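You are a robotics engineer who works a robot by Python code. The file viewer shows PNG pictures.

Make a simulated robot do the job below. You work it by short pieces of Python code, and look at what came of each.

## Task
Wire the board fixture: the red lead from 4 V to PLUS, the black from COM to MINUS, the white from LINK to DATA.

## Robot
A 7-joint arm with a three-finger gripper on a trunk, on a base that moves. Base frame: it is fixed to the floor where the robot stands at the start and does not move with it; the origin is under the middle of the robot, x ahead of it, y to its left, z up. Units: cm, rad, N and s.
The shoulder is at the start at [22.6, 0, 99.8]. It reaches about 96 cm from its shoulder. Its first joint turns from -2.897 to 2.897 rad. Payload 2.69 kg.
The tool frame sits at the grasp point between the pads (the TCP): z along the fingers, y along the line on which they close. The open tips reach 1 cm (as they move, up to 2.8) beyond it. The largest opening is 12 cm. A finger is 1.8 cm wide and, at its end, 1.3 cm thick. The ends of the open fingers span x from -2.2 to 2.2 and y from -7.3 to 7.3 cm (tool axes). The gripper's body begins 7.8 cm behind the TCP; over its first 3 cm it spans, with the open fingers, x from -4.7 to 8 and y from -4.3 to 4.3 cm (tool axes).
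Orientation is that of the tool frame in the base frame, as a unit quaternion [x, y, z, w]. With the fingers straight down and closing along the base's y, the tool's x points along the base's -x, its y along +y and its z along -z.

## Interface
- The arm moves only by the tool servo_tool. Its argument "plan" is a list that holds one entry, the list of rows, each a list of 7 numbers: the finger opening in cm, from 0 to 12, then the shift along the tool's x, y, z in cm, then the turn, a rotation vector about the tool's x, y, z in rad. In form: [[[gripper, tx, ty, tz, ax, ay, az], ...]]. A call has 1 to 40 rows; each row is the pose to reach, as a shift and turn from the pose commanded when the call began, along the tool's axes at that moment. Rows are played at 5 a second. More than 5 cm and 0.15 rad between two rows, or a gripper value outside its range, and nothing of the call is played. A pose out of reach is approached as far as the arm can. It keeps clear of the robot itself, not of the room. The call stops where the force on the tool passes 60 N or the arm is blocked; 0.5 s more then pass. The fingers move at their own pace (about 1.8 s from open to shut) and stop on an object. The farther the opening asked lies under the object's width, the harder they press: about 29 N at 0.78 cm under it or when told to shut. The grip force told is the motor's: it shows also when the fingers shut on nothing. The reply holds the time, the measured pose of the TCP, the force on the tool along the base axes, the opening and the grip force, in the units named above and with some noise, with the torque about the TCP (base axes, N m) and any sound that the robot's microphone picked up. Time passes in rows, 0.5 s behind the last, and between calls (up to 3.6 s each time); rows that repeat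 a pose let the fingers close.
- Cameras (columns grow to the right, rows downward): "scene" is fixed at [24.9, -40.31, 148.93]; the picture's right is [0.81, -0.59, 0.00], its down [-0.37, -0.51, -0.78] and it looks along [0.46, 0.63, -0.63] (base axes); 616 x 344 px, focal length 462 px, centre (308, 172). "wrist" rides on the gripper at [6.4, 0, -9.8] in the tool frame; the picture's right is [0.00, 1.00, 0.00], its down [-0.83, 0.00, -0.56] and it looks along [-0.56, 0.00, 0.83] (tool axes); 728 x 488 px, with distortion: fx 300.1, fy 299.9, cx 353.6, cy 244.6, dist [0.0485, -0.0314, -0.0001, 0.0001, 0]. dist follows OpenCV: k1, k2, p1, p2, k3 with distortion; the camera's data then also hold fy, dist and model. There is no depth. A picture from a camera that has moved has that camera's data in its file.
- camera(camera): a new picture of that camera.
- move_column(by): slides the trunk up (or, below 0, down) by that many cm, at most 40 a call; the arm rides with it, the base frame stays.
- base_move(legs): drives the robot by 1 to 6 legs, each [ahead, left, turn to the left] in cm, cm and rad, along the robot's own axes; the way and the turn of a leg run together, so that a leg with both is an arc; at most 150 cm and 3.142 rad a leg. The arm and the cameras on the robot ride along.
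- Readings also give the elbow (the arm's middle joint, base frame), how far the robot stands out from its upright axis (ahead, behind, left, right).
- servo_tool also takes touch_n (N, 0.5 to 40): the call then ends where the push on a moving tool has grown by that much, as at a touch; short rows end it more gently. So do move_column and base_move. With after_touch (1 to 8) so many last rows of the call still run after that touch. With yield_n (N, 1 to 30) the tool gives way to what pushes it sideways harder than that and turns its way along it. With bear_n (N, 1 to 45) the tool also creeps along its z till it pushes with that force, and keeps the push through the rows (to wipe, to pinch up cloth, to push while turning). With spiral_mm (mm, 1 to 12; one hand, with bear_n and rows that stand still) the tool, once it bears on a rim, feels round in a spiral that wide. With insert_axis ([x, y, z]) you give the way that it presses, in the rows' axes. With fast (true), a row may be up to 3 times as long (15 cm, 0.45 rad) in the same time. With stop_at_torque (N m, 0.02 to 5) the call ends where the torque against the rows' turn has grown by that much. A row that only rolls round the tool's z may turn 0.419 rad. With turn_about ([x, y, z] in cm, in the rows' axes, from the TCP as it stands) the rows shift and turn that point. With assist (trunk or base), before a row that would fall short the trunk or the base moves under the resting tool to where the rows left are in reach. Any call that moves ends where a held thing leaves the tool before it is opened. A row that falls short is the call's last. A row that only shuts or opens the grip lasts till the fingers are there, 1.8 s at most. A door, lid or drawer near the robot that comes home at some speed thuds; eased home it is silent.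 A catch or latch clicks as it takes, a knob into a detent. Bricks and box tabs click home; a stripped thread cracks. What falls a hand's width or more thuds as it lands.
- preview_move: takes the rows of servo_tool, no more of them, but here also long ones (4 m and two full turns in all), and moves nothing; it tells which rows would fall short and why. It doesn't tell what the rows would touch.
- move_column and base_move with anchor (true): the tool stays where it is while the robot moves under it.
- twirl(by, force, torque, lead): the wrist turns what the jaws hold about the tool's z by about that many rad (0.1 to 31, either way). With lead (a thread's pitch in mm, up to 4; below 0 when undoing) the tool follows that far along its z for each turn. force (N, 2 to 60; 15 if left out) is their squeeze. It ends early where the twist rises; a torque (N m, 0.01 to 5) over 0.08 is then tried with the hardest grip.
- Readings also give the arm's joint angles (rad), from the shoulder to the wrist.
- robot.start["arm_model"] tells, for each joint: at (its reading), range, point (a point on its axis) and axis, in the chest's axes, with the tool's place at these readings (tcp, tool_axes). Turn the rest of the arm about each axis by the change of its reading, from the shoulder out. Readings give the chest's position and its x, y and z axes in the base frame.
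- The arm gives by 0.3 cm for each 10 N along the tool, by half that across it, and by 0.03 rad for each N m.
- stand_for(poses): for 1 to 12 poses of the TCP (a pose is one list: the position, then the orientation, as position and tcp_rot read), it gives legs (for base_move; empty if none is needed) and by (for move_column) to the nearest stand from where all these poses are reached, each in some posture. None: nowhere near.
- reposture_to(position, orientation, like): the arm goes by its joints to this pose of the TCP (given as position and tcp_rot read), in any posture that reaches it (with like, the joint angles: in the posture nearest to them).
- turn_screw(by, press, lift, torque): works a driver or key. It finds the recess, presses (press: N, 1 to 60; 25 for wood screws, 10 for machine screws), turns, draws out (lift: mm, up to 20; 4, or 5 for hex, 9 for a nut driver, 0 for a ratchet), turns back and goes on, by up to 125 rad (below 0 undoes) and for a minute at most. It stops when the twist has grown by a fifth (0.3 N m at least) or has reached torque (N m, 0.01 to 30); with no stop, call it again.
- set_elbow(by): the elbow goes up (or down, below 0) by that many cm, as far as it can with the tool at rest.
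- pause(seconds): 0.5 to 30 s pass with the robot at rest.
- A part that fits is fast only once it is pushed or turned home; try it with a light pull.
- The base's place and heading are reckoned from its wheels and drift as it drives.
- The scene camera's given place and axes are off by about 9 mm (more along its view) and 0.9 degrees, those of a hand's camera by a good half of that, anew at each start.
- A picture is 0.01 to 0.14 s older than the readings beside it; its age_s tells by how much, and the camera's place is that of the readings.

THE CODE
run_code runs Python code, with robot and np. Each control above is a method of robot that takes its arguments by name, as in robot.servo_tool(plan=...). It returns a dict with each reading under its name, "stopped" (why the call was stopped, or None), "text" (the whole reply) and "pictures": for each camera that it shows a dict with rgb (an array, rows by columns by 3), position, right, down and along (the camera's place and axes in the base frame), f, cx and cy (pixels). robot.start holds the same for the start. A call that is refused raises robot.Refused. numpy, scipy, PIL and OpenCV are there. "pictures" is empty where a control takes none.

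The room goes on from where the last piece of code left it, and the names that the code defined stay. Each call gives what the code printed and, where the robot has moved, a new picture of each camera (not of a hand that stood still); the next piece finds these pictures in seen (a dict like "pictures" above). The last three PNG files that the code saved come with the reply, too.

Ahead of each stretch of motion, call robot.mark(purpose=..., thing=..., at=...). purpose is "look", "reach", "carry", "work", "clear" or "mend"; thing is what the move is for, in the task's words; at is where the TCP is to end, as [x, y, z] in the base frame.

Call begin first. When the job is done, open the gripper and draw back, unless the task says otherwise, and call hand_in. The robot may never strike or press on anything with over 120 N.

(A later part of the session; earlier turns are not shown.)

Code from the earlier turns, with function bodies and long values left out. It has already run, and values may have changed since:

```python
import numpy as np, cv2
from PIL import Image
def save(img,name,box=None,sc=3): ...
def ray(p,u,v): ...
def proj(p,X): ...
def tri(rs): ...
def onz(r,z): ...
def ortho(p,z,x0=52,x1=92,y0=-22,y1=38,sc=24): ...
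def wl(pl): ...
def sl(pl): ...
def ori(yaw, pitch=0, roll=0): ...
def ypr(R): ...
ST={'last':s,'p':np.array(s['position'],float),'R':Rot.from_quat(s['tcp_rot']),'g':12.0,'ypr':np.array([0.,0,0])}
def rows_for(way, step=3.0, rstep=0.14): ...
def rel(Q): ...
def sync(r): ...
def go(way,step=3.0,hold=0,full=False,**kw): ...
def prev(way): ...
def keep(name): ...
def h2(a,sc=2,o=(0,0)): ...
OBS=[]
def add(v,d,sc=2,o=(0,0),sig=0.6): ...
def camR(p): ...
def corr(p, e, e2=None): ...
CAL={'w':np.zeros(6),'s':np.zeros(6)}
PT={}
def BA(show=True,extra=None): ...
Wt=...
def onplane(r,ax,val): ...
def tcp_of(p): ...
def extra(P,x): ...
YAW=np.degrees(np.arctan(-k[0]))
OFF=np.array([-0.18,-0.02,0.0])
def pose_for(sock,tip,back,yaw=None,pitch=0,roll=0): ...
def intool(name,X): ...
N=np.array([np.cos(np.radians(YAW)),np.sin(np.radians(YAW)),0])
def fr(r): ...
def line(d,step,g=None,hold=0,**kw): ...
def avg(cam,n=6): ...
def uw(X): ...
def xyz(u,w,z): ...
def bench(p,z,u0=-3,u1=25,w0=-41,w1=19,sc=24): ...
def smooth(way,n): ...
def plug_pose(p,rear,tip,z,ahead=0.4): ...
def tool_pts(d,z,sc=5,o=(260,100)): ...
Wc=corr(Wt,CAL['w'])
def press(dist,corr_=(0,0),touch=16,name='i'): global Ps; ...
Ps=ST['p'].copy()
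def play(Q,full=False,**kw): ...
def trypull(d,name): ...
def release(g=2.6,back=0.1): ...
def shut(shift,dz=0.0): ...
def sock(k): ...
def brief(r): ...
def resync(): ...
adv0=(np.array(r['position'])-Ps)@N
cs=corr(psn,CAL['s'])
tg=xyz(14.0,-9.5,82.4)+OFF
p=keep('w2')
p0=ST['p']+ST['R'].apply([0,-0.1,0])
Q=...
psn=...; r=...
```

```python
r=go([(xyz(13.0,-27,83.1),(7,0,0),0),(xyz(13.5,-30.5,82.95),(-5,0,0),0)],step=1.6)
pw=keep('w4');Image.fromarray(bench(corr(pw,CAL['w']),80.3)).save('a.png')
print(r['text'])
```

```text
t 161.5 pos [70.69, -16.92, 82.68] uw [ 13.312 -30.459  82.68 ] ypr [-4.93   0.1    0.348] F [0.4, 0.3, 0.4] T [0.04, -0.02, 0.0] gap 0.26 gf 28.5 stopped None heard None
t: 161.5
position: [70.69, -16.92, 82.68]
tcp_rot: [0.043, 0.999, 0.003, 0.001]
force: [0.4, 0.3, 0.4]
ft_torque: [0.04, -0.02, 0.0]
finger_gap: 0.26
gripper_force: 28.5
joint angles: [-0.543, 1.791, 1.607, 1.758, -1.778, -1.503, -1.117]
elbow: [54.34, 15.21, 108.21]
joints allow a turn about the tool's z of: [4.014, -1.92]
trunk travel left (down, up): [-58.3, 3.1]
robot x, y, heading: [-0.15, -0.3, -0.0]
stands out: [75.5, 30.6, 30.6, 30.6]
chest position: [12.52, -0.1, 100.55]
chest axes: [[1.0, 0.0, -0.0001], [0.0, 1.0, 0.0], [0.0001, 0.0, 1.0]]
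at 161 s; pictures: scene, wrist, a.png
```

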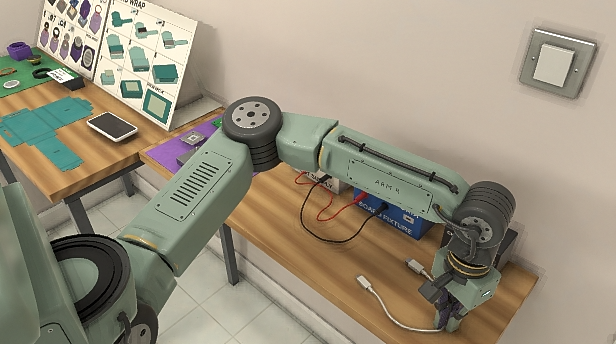

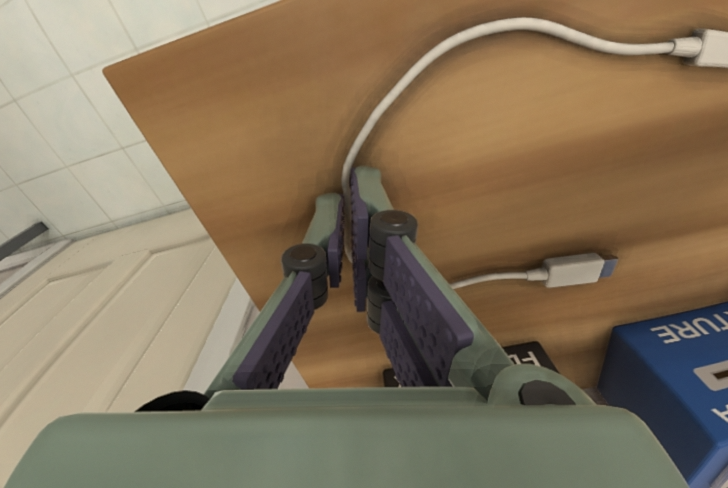

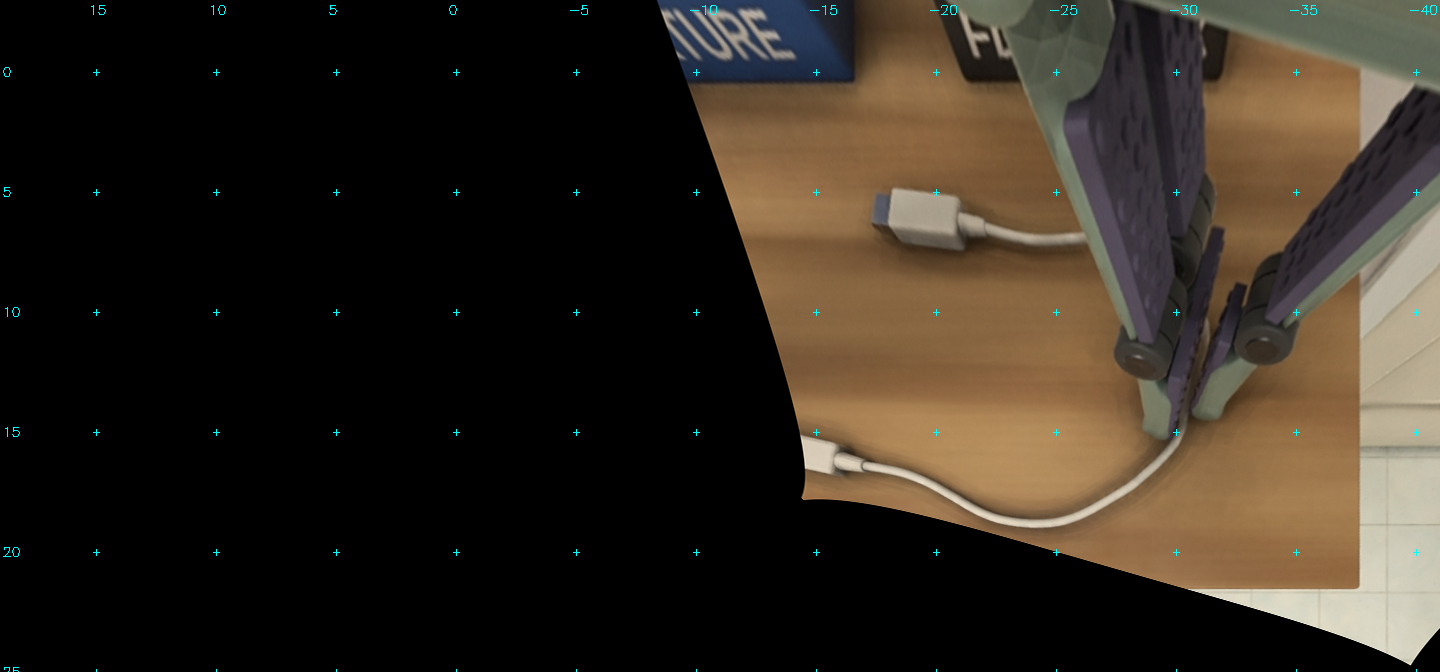

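```python
robot.mark(purpose='clear',thing='white lead',at=[float(x) for x in xyz(13,-30,86)])
q=np.r_[ST['p']+[0,0,0.25],ST['ypr'],1.6]
r=play(np.array([q]*3))
tg=xyz(6.3,-20.8,86.8)+OFF
robot.mark(purpose='reach',thing='white lead',at=[float(tg[0]),float(tg[1]),82.8])
r=go([(xyz(13.2,-30.2,86),(-2,0,0),2.0),(xyz(10,-25,88.5),(50,0,0),3.0),(tg,(93,0,0),3.0)],step=3,hold=1)
pw=keep('w5');resync();save(pw['rgb'],'a.png',(260,80,440,300),5)
Image.fromarray(bench(corr(pw,CAL['w']),80.8,2,10,-25,-15,110)).save('b.png')
```

```text
t 162.1 pos [70.65, -17.04, 82.97] uw [ 13.375 -30.569  82.97 ] ypr [-4.93   0.1    0.348] F [1.1, -1.0, -0.1] T [-0.03, -0.04, -0.01] gap 1.6 gf 0.1 stopped None heard None
t 165.5 pos [75.7, -5.94, 86.83] uw [  6.246 -20.675  86.83 ] ypr [93.323  0.412  0.231] F [-0.2, -0.8, -0.3] T [-0.02, -0.02, 0.0] gap 3.01 gf 0.1 stopped None heard None
resync [ 0.172  0.151 -0.004] [0.326 0.39  0.267]
at 166 s; pictures: scene, wrist, a.png, b.png
```

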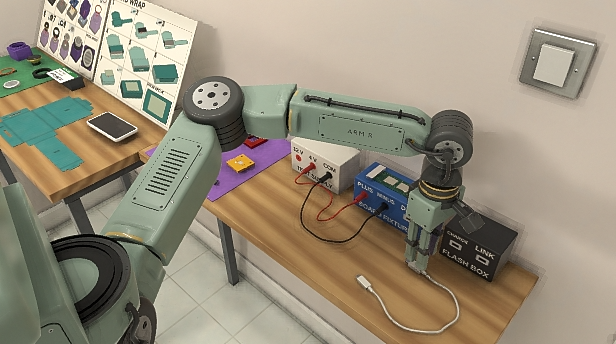

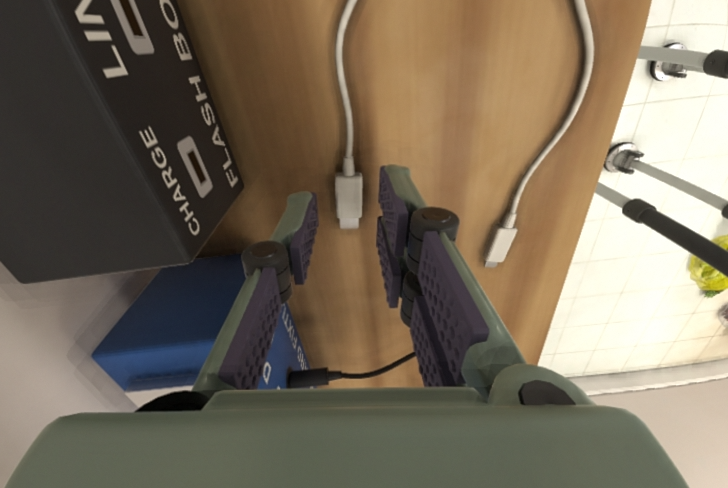

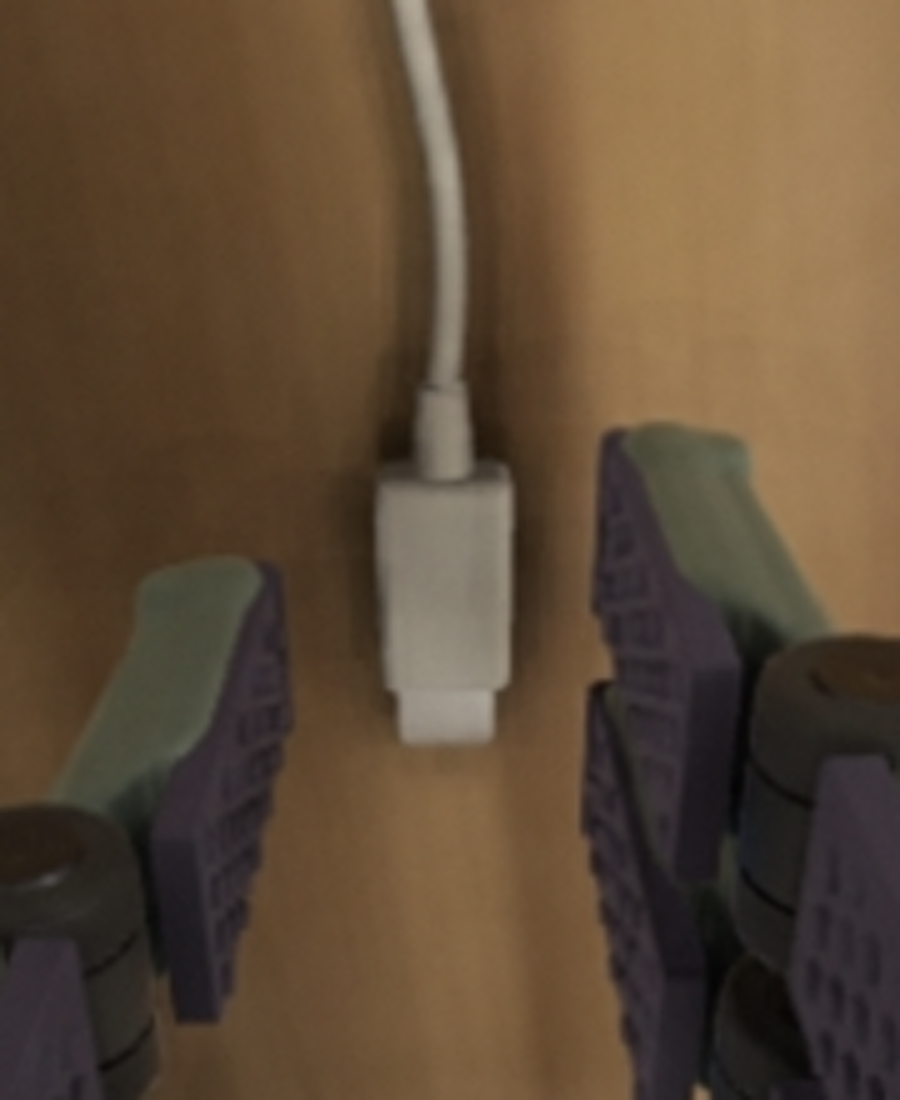

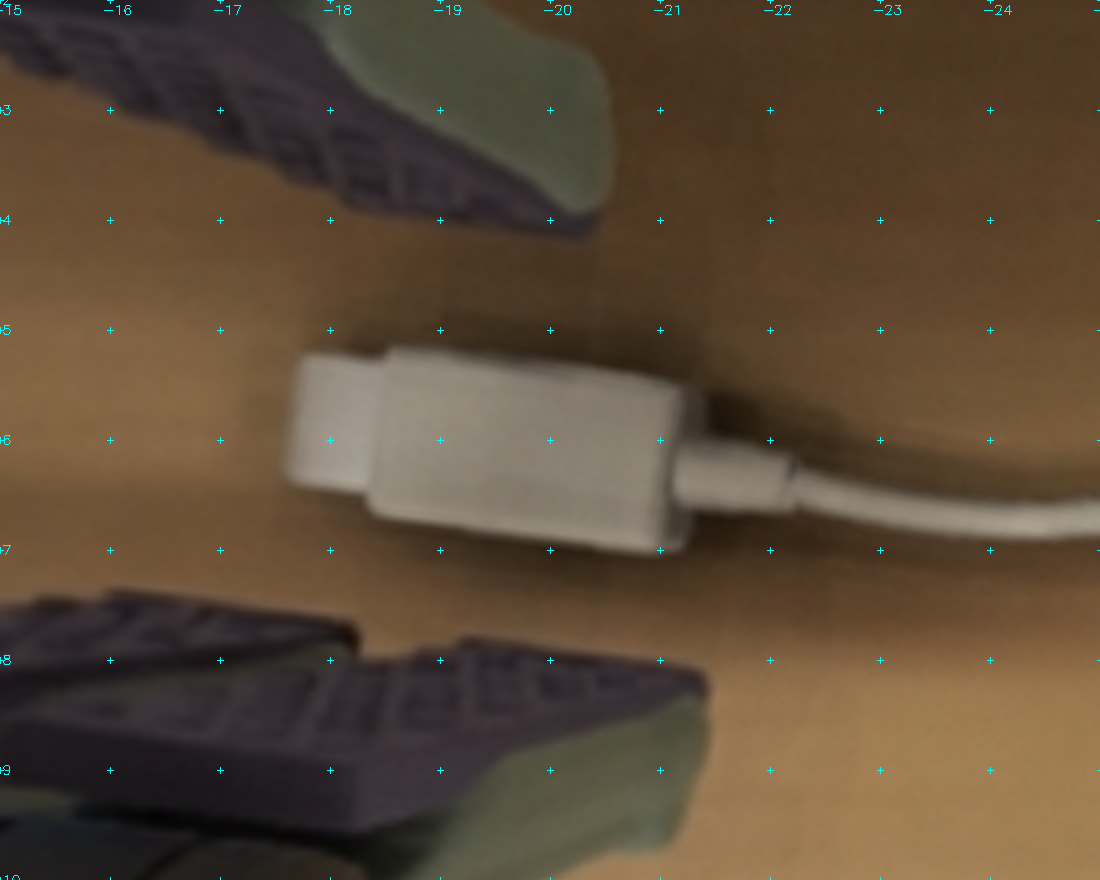

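```python
add('w5',{'CHARGE':(195,166),'flBL':(244,186),'fixTR':(92,355)},1,sig=0.8)
X,yaw=plug_pose(pw,h2((445,482),5,(260,80)),h2((447,689),5,(260,80)),80.8,0.25)
tg=X+OFF;tg[2]=82.5
r=go([(tg+[0,0,1.3],(yaw,0,0),2.6)],step=1.5)
r=line([0,0,-1.3],0.25,touch_n=2.5)
pw=keep('w6');save(pw['rgb'],'a.png',(260,100,440,320),5);print(tcp_of(pw)[0],ST['p'])
```

```text
rear [  6.27  -21.097  80.8  ] tip [  5.904 -18.43   80.8  ] len 2.69 yaw 93.5
t 166.5 pos [75.38, -6.23, 83.74] uw [  6.616 -20.897  83.74 ] ypr [93.324 -0.005 -0.162] F [-0.3, 0.3, 0.4] T [0.02, 0.0, 0.0] gap 2.56 gf 0.1 stopped None heard None
t: 168.3
position: [75.48, -6.1, 82.75]
tcp_rot: [0.727, -0.686, 0.001, -0.001]
force: [0.5, -0.7, 0.4]
ft_torque: [0.0, -0.01, -0.02]
finger_gap: 2.56
gripper_force: 0.0
joint angles: [-0.723, 1.82, 1.648, 1.672, -1.81, -1.471, -2.557]
elbow: [51.19, 20.51, 108.85]
joints allow a turn about the tool's z of: [5.585, -0.524]
trunk travel left (down, up): [-58.2, 3.1]
robot x, y, heading: [-0.15, -0.3, -0.0]
stands out: [80.5, 30.6, 30.6, 30.6]
chest position: [12.54, 0.04, 100.49]
chest axes: [[1.0, 0.0, 0.0], [0.0, 1.0, 0.0], [0.0, 0.0, 1.0]]
stopped in row 6: the force on the tool changed by as much as was asked; the commanded pose now lies on the row's line, as far along as the tool got
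[75.63  -6.184 82.826] [75.564 -6.13  82.75 ]
at 168 s; pictures: scene, wrist, a.png
```

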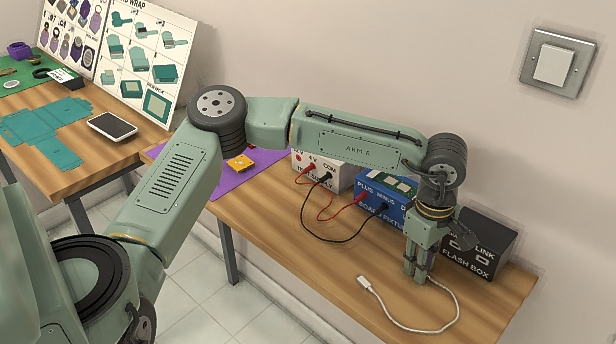

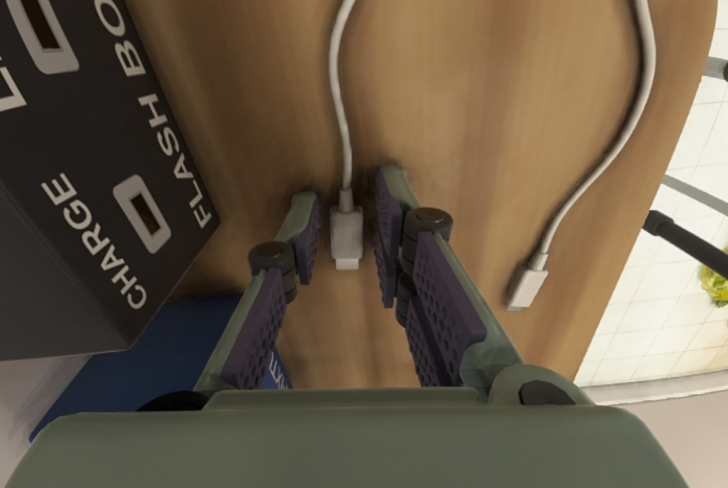

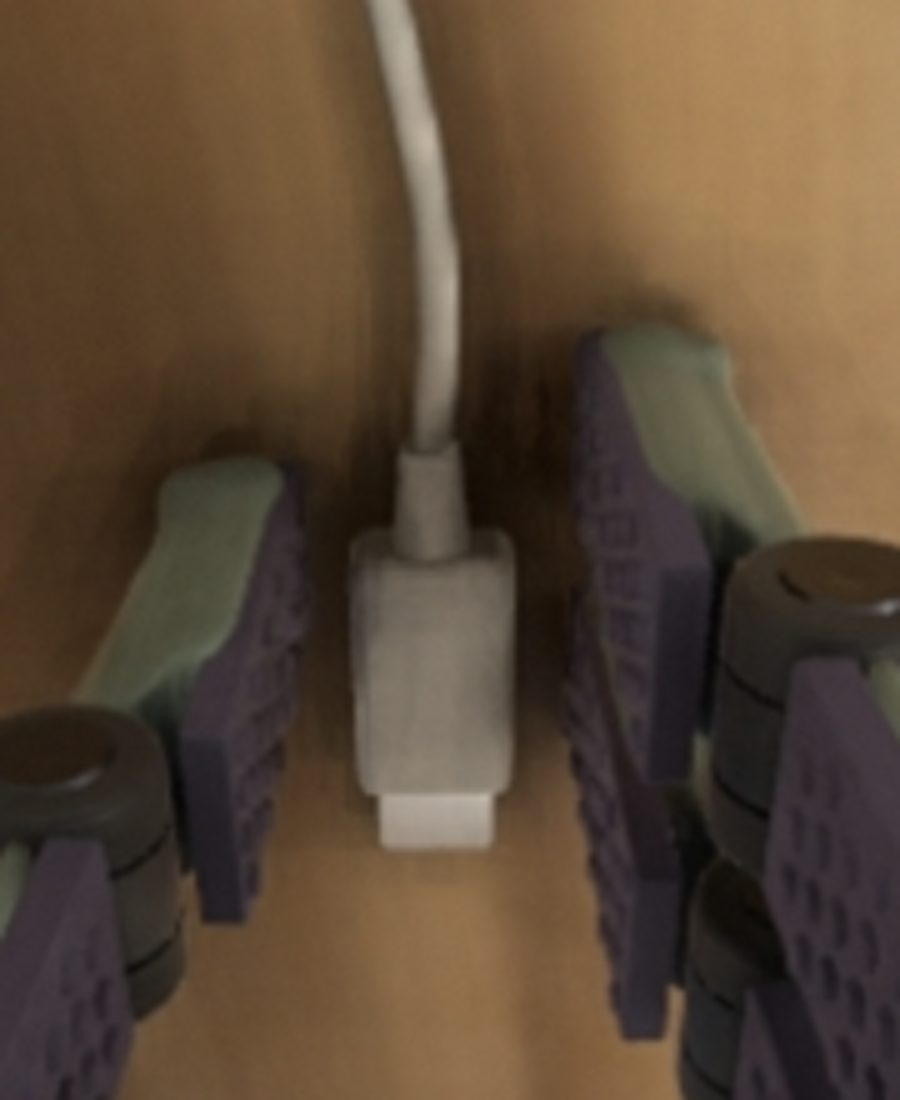

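```python
tool_pts({'rear top':(432,560),'front top':(436,795)},1.98);tool_pts({'tip top':(437,849)},2.15)
fx=onplane(ray(Wc,*h2((436,795),5,(260,100))),2,1.98)[0]
r=shut((float(np.clip(fx+2.42,-0.2,0.2)),-0.06),-0.02)
pw=keep('w7');save(pw['rgb'],'a.png',(280,140,420,300),7);print(tcp_of(pw)[0],ST['p'])
```

```text
rear top [ 0.234 -0.087  1.98 ]
front top [-2.491 -0.075  1.98 ]
tip top [-3.335 -0.072  2.15 ]
t 169.8 pos [75.6, -6.1, 82.82] uw [  6.375 -20.812  82.82 ] ypr [93.324 -0.005 -0.162] F [-0.4, -0.5, -1.2] T [0.02, 0.02, 0.0] gap 1.6 gf 28.9 stopped None heard None
[75.597 -6.101 82.906] [75.619 -6.055 82.73 ]
at 170 s; pictures: scene, wrist, a.png
```

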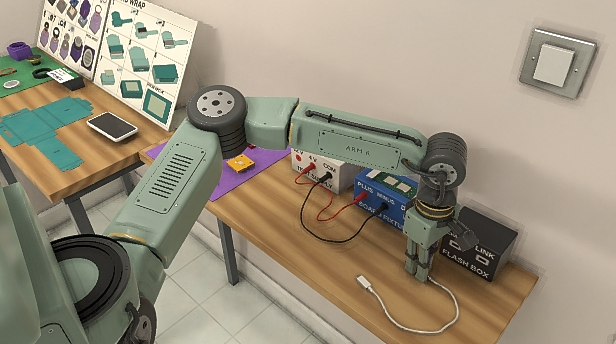

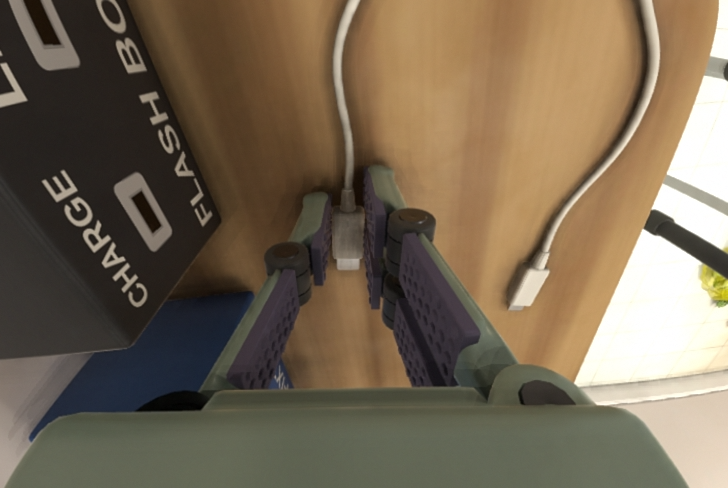

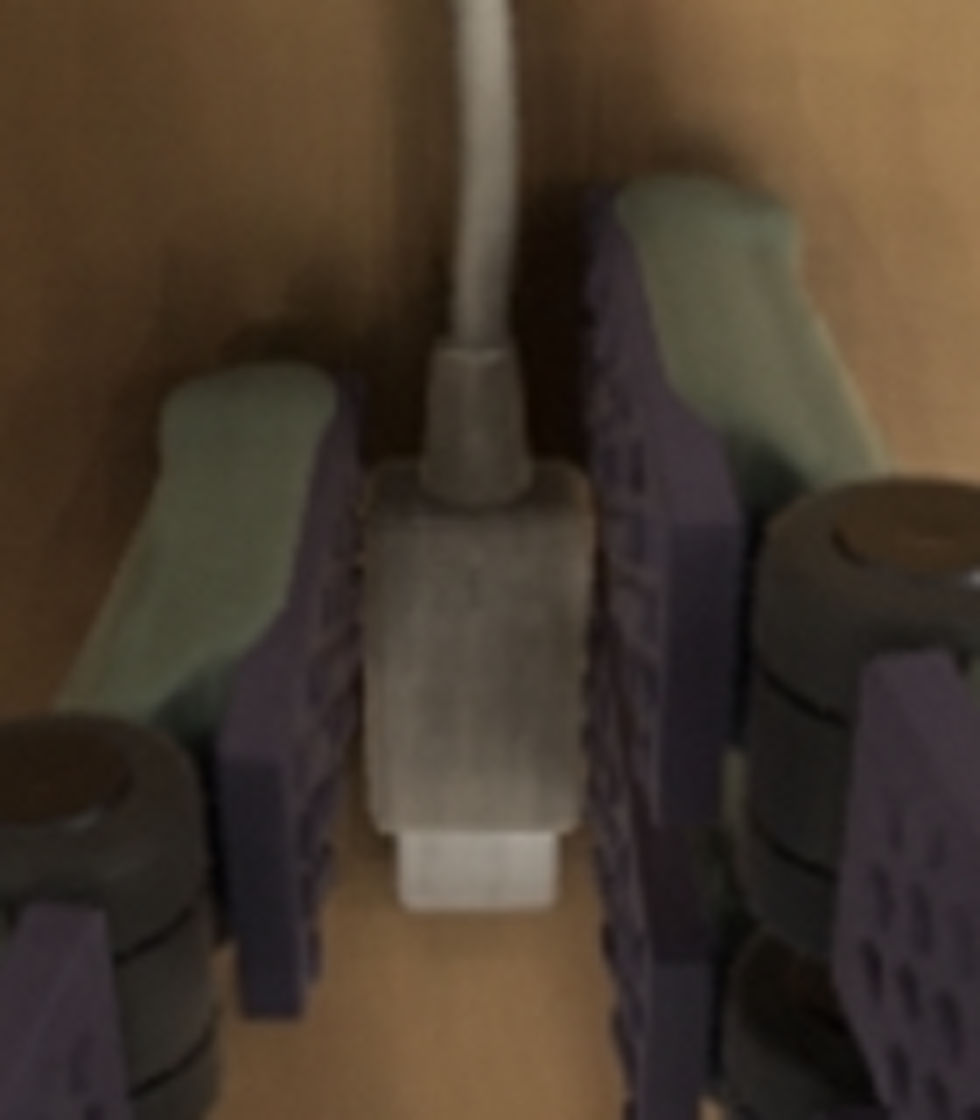

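```python
C=BA(show=False,extra=extra);Wc=corr(Wt,CAL['w'])
for k in ('MINUS','DATA','CHARGE','LINK'): print(k,uw(PT[k]))
tip=onplane(ray(Wc,*h2((478,911),7,(280,140))),2,2.42-0.23);tip[2]=2.42;print(tip)
ST['p']=ST['p']+[-0.08,-0.03,0.08]
ZS=84.55
P1=pose_for(sock('LINK'),tip,0.8);print(uw(P1))
robot.mark(purpose='carry',thing='white lead',at=[float(x) for x in P1])
r=go([(xyz(6.8,-21.5,86.5),(85,0,0),0),(xyz(7.8,-25.5,88.5),(45,0,0),0),(xyz(6.8,-28.8,87.4),(14,0,0),0),(P1,(YAW,0,0),0)],step=1.8,hold=1)
p=keep('p5');save(p['rgb'],'a.png',(290,190,410,330),8)
psn=avg('scene',1);save(psn['rgb'],'b.png',(330,190,540,344),6)
print(tcp_of(p)[0],ST['p'])
```

```text
wrist [ 0.124  0.145 -0.835] [0.374 0.641 0.473] +- [0.033 0.039 0.049] [0.084 0.081 0.092]
scene [ 0.531 -0.907  0.214] [ 0.184 -0.34   0.481]
rms 12.879524897602012 [(('w5', 'fixTR'), np.float64(139.2)), (('m1', 'fixTR'), np.float64(1.8)), (('w5', 'flBL'), np.float64(1.7)), (('c2', 'flBL'), np.float64(1.6)), (('scene', 'wB tip'), np.float64(1.4))]
MINUS [-0.02  -7.698 84.397]
DATA [ -0.019 -13.415  84.419]
CHARGE [ -0.029 -23.817  84.396]
LINK [  0.087 -29.146  84.502]
[-3.383 -0.02   2.42 ]
[  4.45 -29.11  86.97]
t 173.3 pos [79.07, -13.98, 86.96] uw [  4.518 -29.22   86.96 ] ypr [11.364  0.103 -0.125] F [0.1, 0.0, 0.1] T [0.02, -0.01, 0.0] gap 1.6 gf 29.3 stopped None heard None
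[ 79.132 -13.96   86.886] [ 79.115 -13.859  86.97 ]
at 173 s; pictures: scene, wrist, a.png, b.png
```

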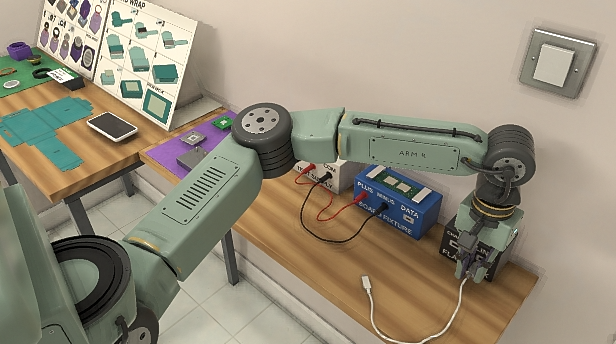

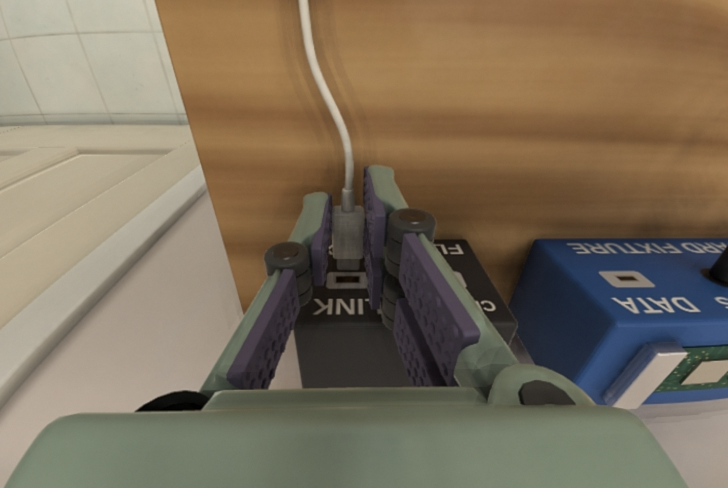

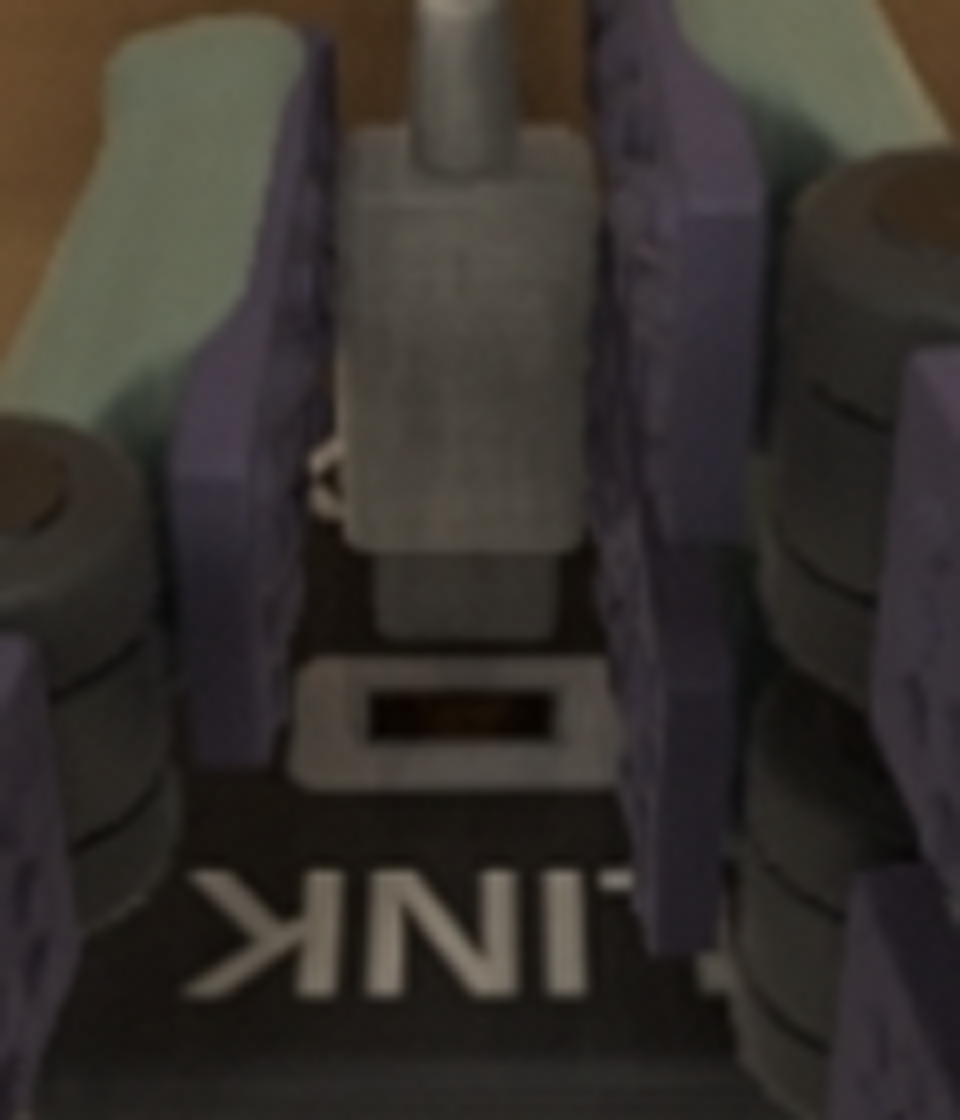

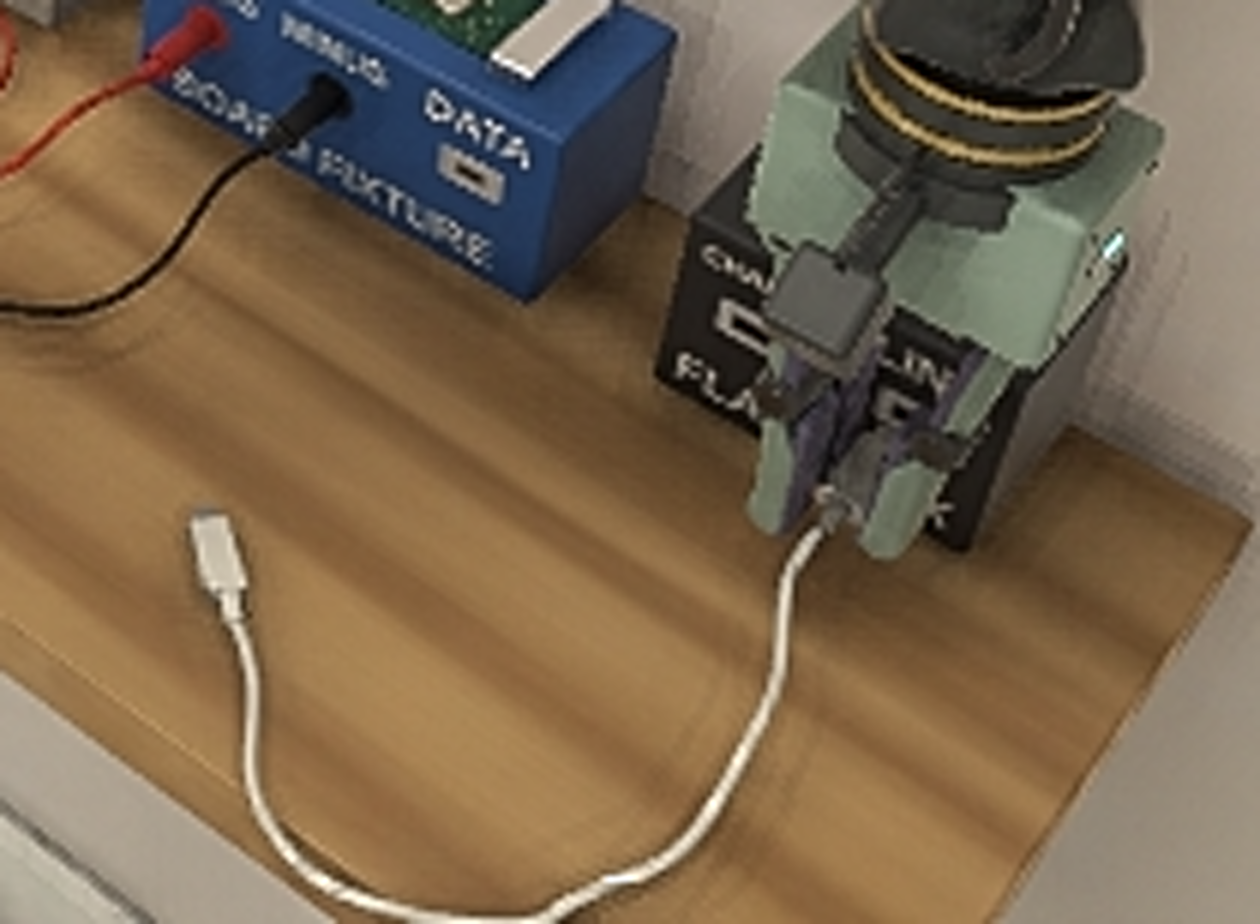

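```python
OBS[:]=[o for o in OBS if not (o[0]=='w5' and o[1]=='fixTR')]
add('p5',{'LINK':(461.5,717)},8,(290,190),0.3);add('p5',{'DATA':(627,279)},1,sig=0.8)
C=BA(show=False,extra=extra);Wc=corr(Wt,CAL['w']);print(uw(PT['LINK']),intool('p5',PT['LINK']))
robot.mark(purpose='work',thing='white lead',at=[float(x) for x in ST['p']+1.85*N])
r=press(1.6,(-0.02,0.03),6,'i15')
```

```text
wrist [ 0.126  0.149 -0.858] [0.349 0.608 0.585] +- [0.033 0.039 0.047] [0.084 0.078 0.084]
scene [ 0.566 -0.869  0.095] [ 0.214 -0.347  0.575]
rms 0.544957869904746 [(('c2', 'flBL'), np.float64(1.5)), (('scene', 'wB tip'), np.float64(1.4)), (('c2', 'supTR'), np.float64(1.3)), (('p1', 'supTR'), np.float64(1.3)), (('k1', 'LINK'), np.float64(1.1))]
[  0.089 -29.251  84.456] [-4.313 -0.067  2.481]
t: 175.6
position: [80.31, -13.75, 87.0]
tcp_rot: [-0.099, 0.995, 0.001, -0.001]
force: [1.3, -0.3, 0.0]
ft_torque: [-0.02, -0.07, -0.04]
finger_gap: 1.6
gripper_force: 29.0
joint angles: [-0.466, 1.766, 1.539, 1.374, -1.759, -1.639, -1.115]
elbow: [55.76, 13.05, 107.74]
joints allow a turn about the tool's z of: [4.014, -1.92]
trunk travel left (down, up): [-58.0, 3.3]
robot x, y, heading: [-0.14, -0.3, -0.0]
stands out: [85.4, 30.6, 30.6, 30.6]
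chest position: [12.66, -0.07, 100.26]
chest axes: [[1.0, 0.0001, -0.0001], [-0.0001, 1.0, 0.0], [0.0001, 0.0, 1.0]]
stopped in row 9: the force on the tool changed by as much as was asked; the commanded pose now lies on the row's line, as far along as the tool got
advance 1.1929319622564971 F [ 1.216 -0.549  0.   ] base [ 0.098 -0.02   0.1  ]
at 176 s; pictures: scene, wrist, a.png
```

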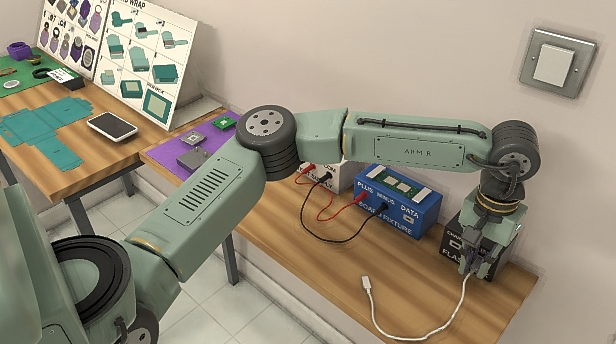

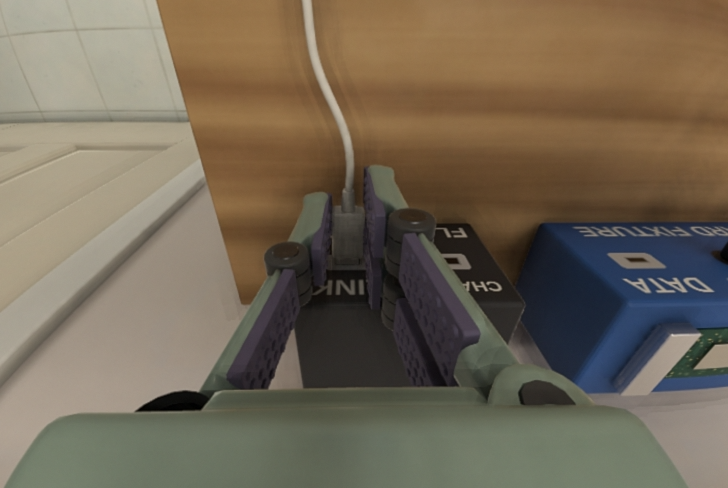

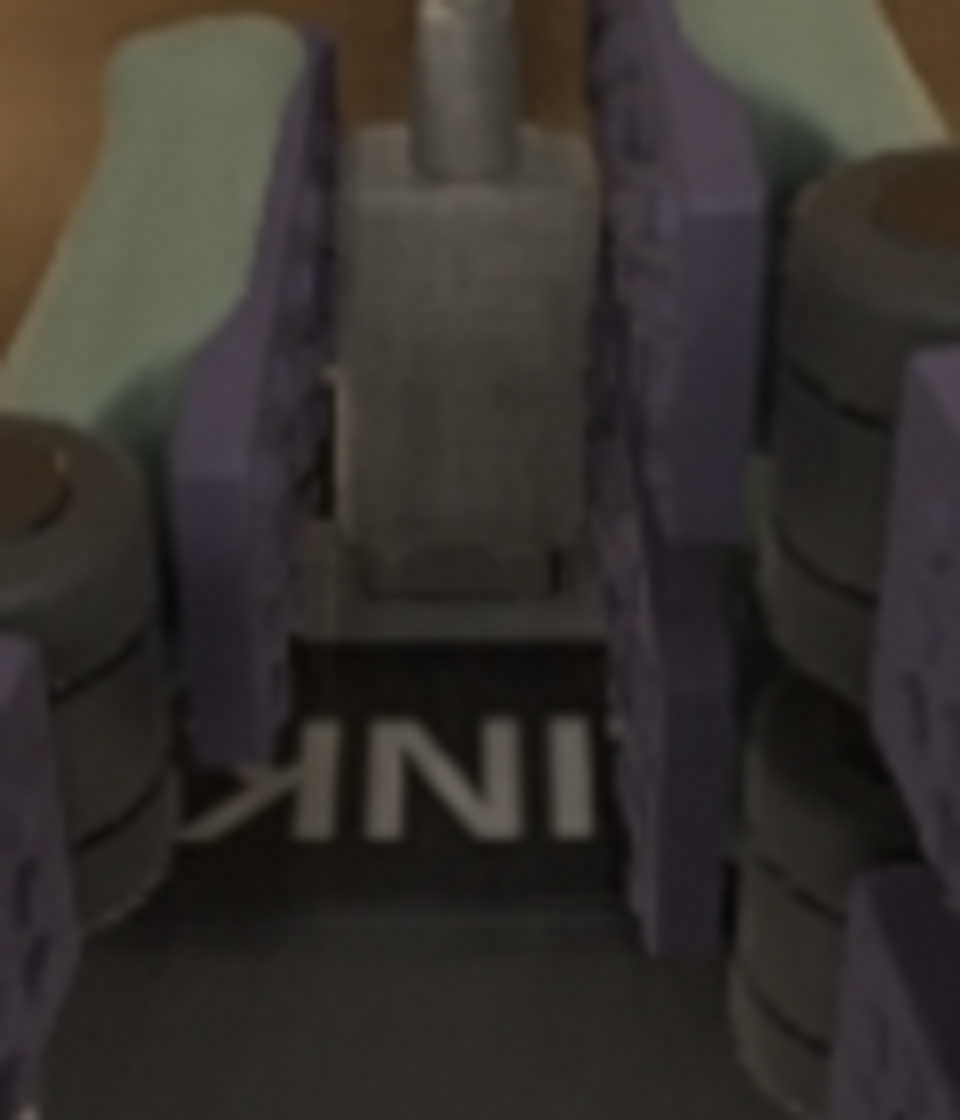

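```python
r=press(1.35,(0,0),20,'i16')
```

```text
t: 177.8
position: [80.81, -13.6, 87.12]
tcp_rot: [-0.101, 0.995, 0.002, -0.013]
force: [-4.4, -0.3, 2.7]
ft_torque: [0.02, -0.03, 0.07]
finger_gap: 1.6
gripper_force: 28.9
joint angles: [-0.442, 1.759, 1.539, 1.316, -1.765, -1.665, -1.087]
elbow: [56.12, 11.73, 106.87]
joints allow a turn about the tool's z of: [4.014, -1.92]
trunk travel left (down, up): [-58.0, 3.3]
robot x, y, heading: [-0.13, -0.3, -0.0]
stands out: [86.6, 30.6, 30.6, 30.6]
chest position: [12.62, -0.07, 100.27]
chest axes: [[1.0, 0.0001, 0.0005], [-0.0001, 1.0, 0.0], [-0.0005, 0.0, 1.0]]
heard: snap
stopped in row 8: the force on the tool changed by as much as was asked; the commanded pose now lies on the row's line, as far along as the tool got
advance 0.5186546431631254 F [-4.373  0.569  2.7  ] base [ 1.216 -0.549  0.   ]
at 178 s; pictures: scene, wrist, a.png
```

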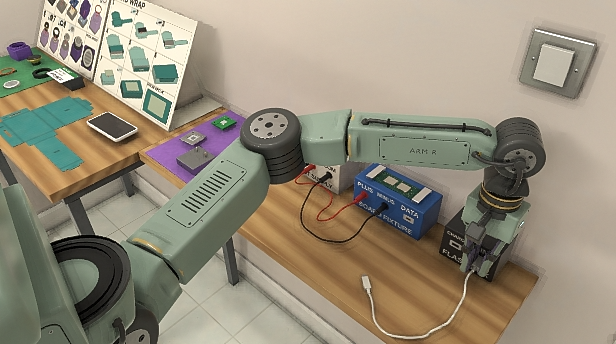

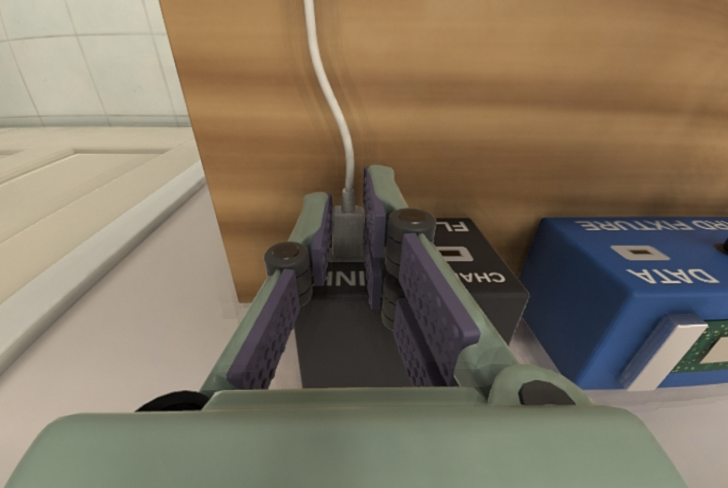

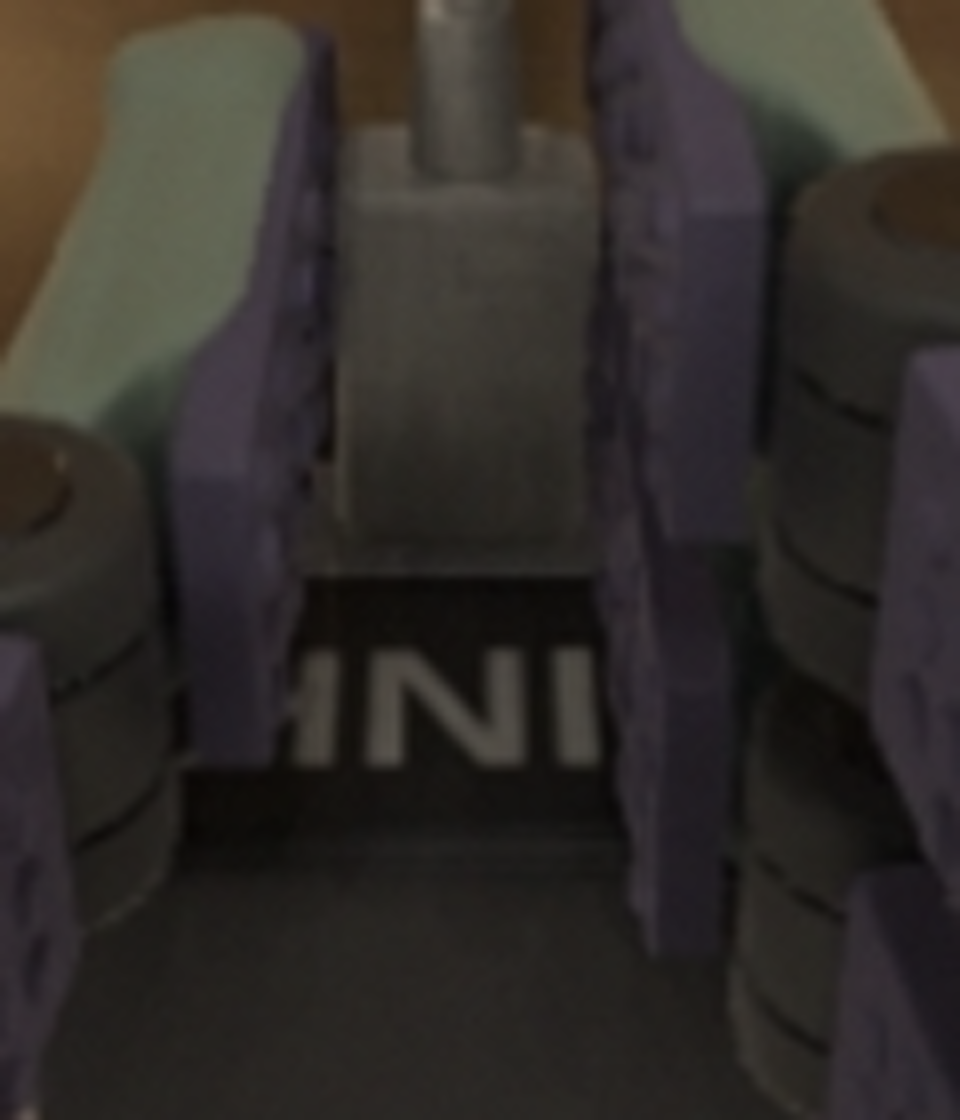

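```python
adv0=(np.array(r['position'])-Ps)@N
r=trypull(0.28,'i17')
psn=avg('scene',3);cs=corr(psn,CAL['s'])
a=onz(ray(cs,*h2((228,593),6,(330,190))),80.5);b=onz(ray(cs,*h2((205,515),6,(330,190))),80.4);yw=np.degrees(np.arctan2(*(b-a)[1::-1]));print(uw(a),uw(b),yw)
if fr(r)[0]>1.5 and adv0-(np.array(r['position'])-Ps)@N<0.12:
    robot.mark(purpose='clear',thing='white lead',at=[float(x) for x in xyz(4,-28,90.5)])
    p0,a0=release(3.0)
    tg=a+OFF+0.3*(b-a)/np.linalg.norm(b-a);tg[2]=86.6
    robot.mark(purpose='reach',thing='white lead',at=[float(tg[0]),float(tg[1]),82.8])
    r=go([(p0-0.6*N+[0,0,2.8],a0,3.0),(xyz(9,-23,90.5),(35,0,0),2.7),(tg,(yw,0,0),2.4)],step=3,hold=1)
    pw=keep('w8');resync();save(pw['rgb'],'b.png',(260,80,440,300),5)
    c_=uw(tg);Image.fromarray(bench(corr(pw,CAL['w']),80.65,int(c_[0])-5,int(c_[0])+3,int(c_[1])-3,int(c_[1])+6,110)).save('c.png')
```

```text
t 178.7 pos [80.78, -13.6, 87.09] uw [  2.767 -29.183  87.09 ] ypr [11.48  -0.901  0.206] F [3.1, 0.1, 1.1] T [0.05, -0.15, 0.02] gap 1.6 gf 28.6 stopped None heard None
F [ 3.059 -0.51   1.1  ] advance 0.48923757090199044
[ 16.535 -16.131  80.5  ] [ 14.57  -13.768  80.4  ] 61.55592062607856
t 179.9 pos [80.73, -13.62, 86.93] uw [  2.82  -29.192  86.93 ] ypr [11.482 -1.585  0.274] F [0.5, -0.9, -0.5] T [0.01, 0.01, 0.04] gap 3.01 gf 0.1 stopped None heard None
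t 182.5 pos [64.7, -3.35, 86.77] uw [ 16.524 -15.977  86.77 ] ypr [61.598 -0.494  0.962] F [-0.6, -0.8, -0.2] T [-0.02, 0.03, -0.01] gap 2.44 gf 0.0 stopped None heard None
resync [ 0.025 -0.128  0.275] [ 0.043 -0.532  0.933]
at 182 s; pictures: scene, wrist, a.png, b.png, c.png
```

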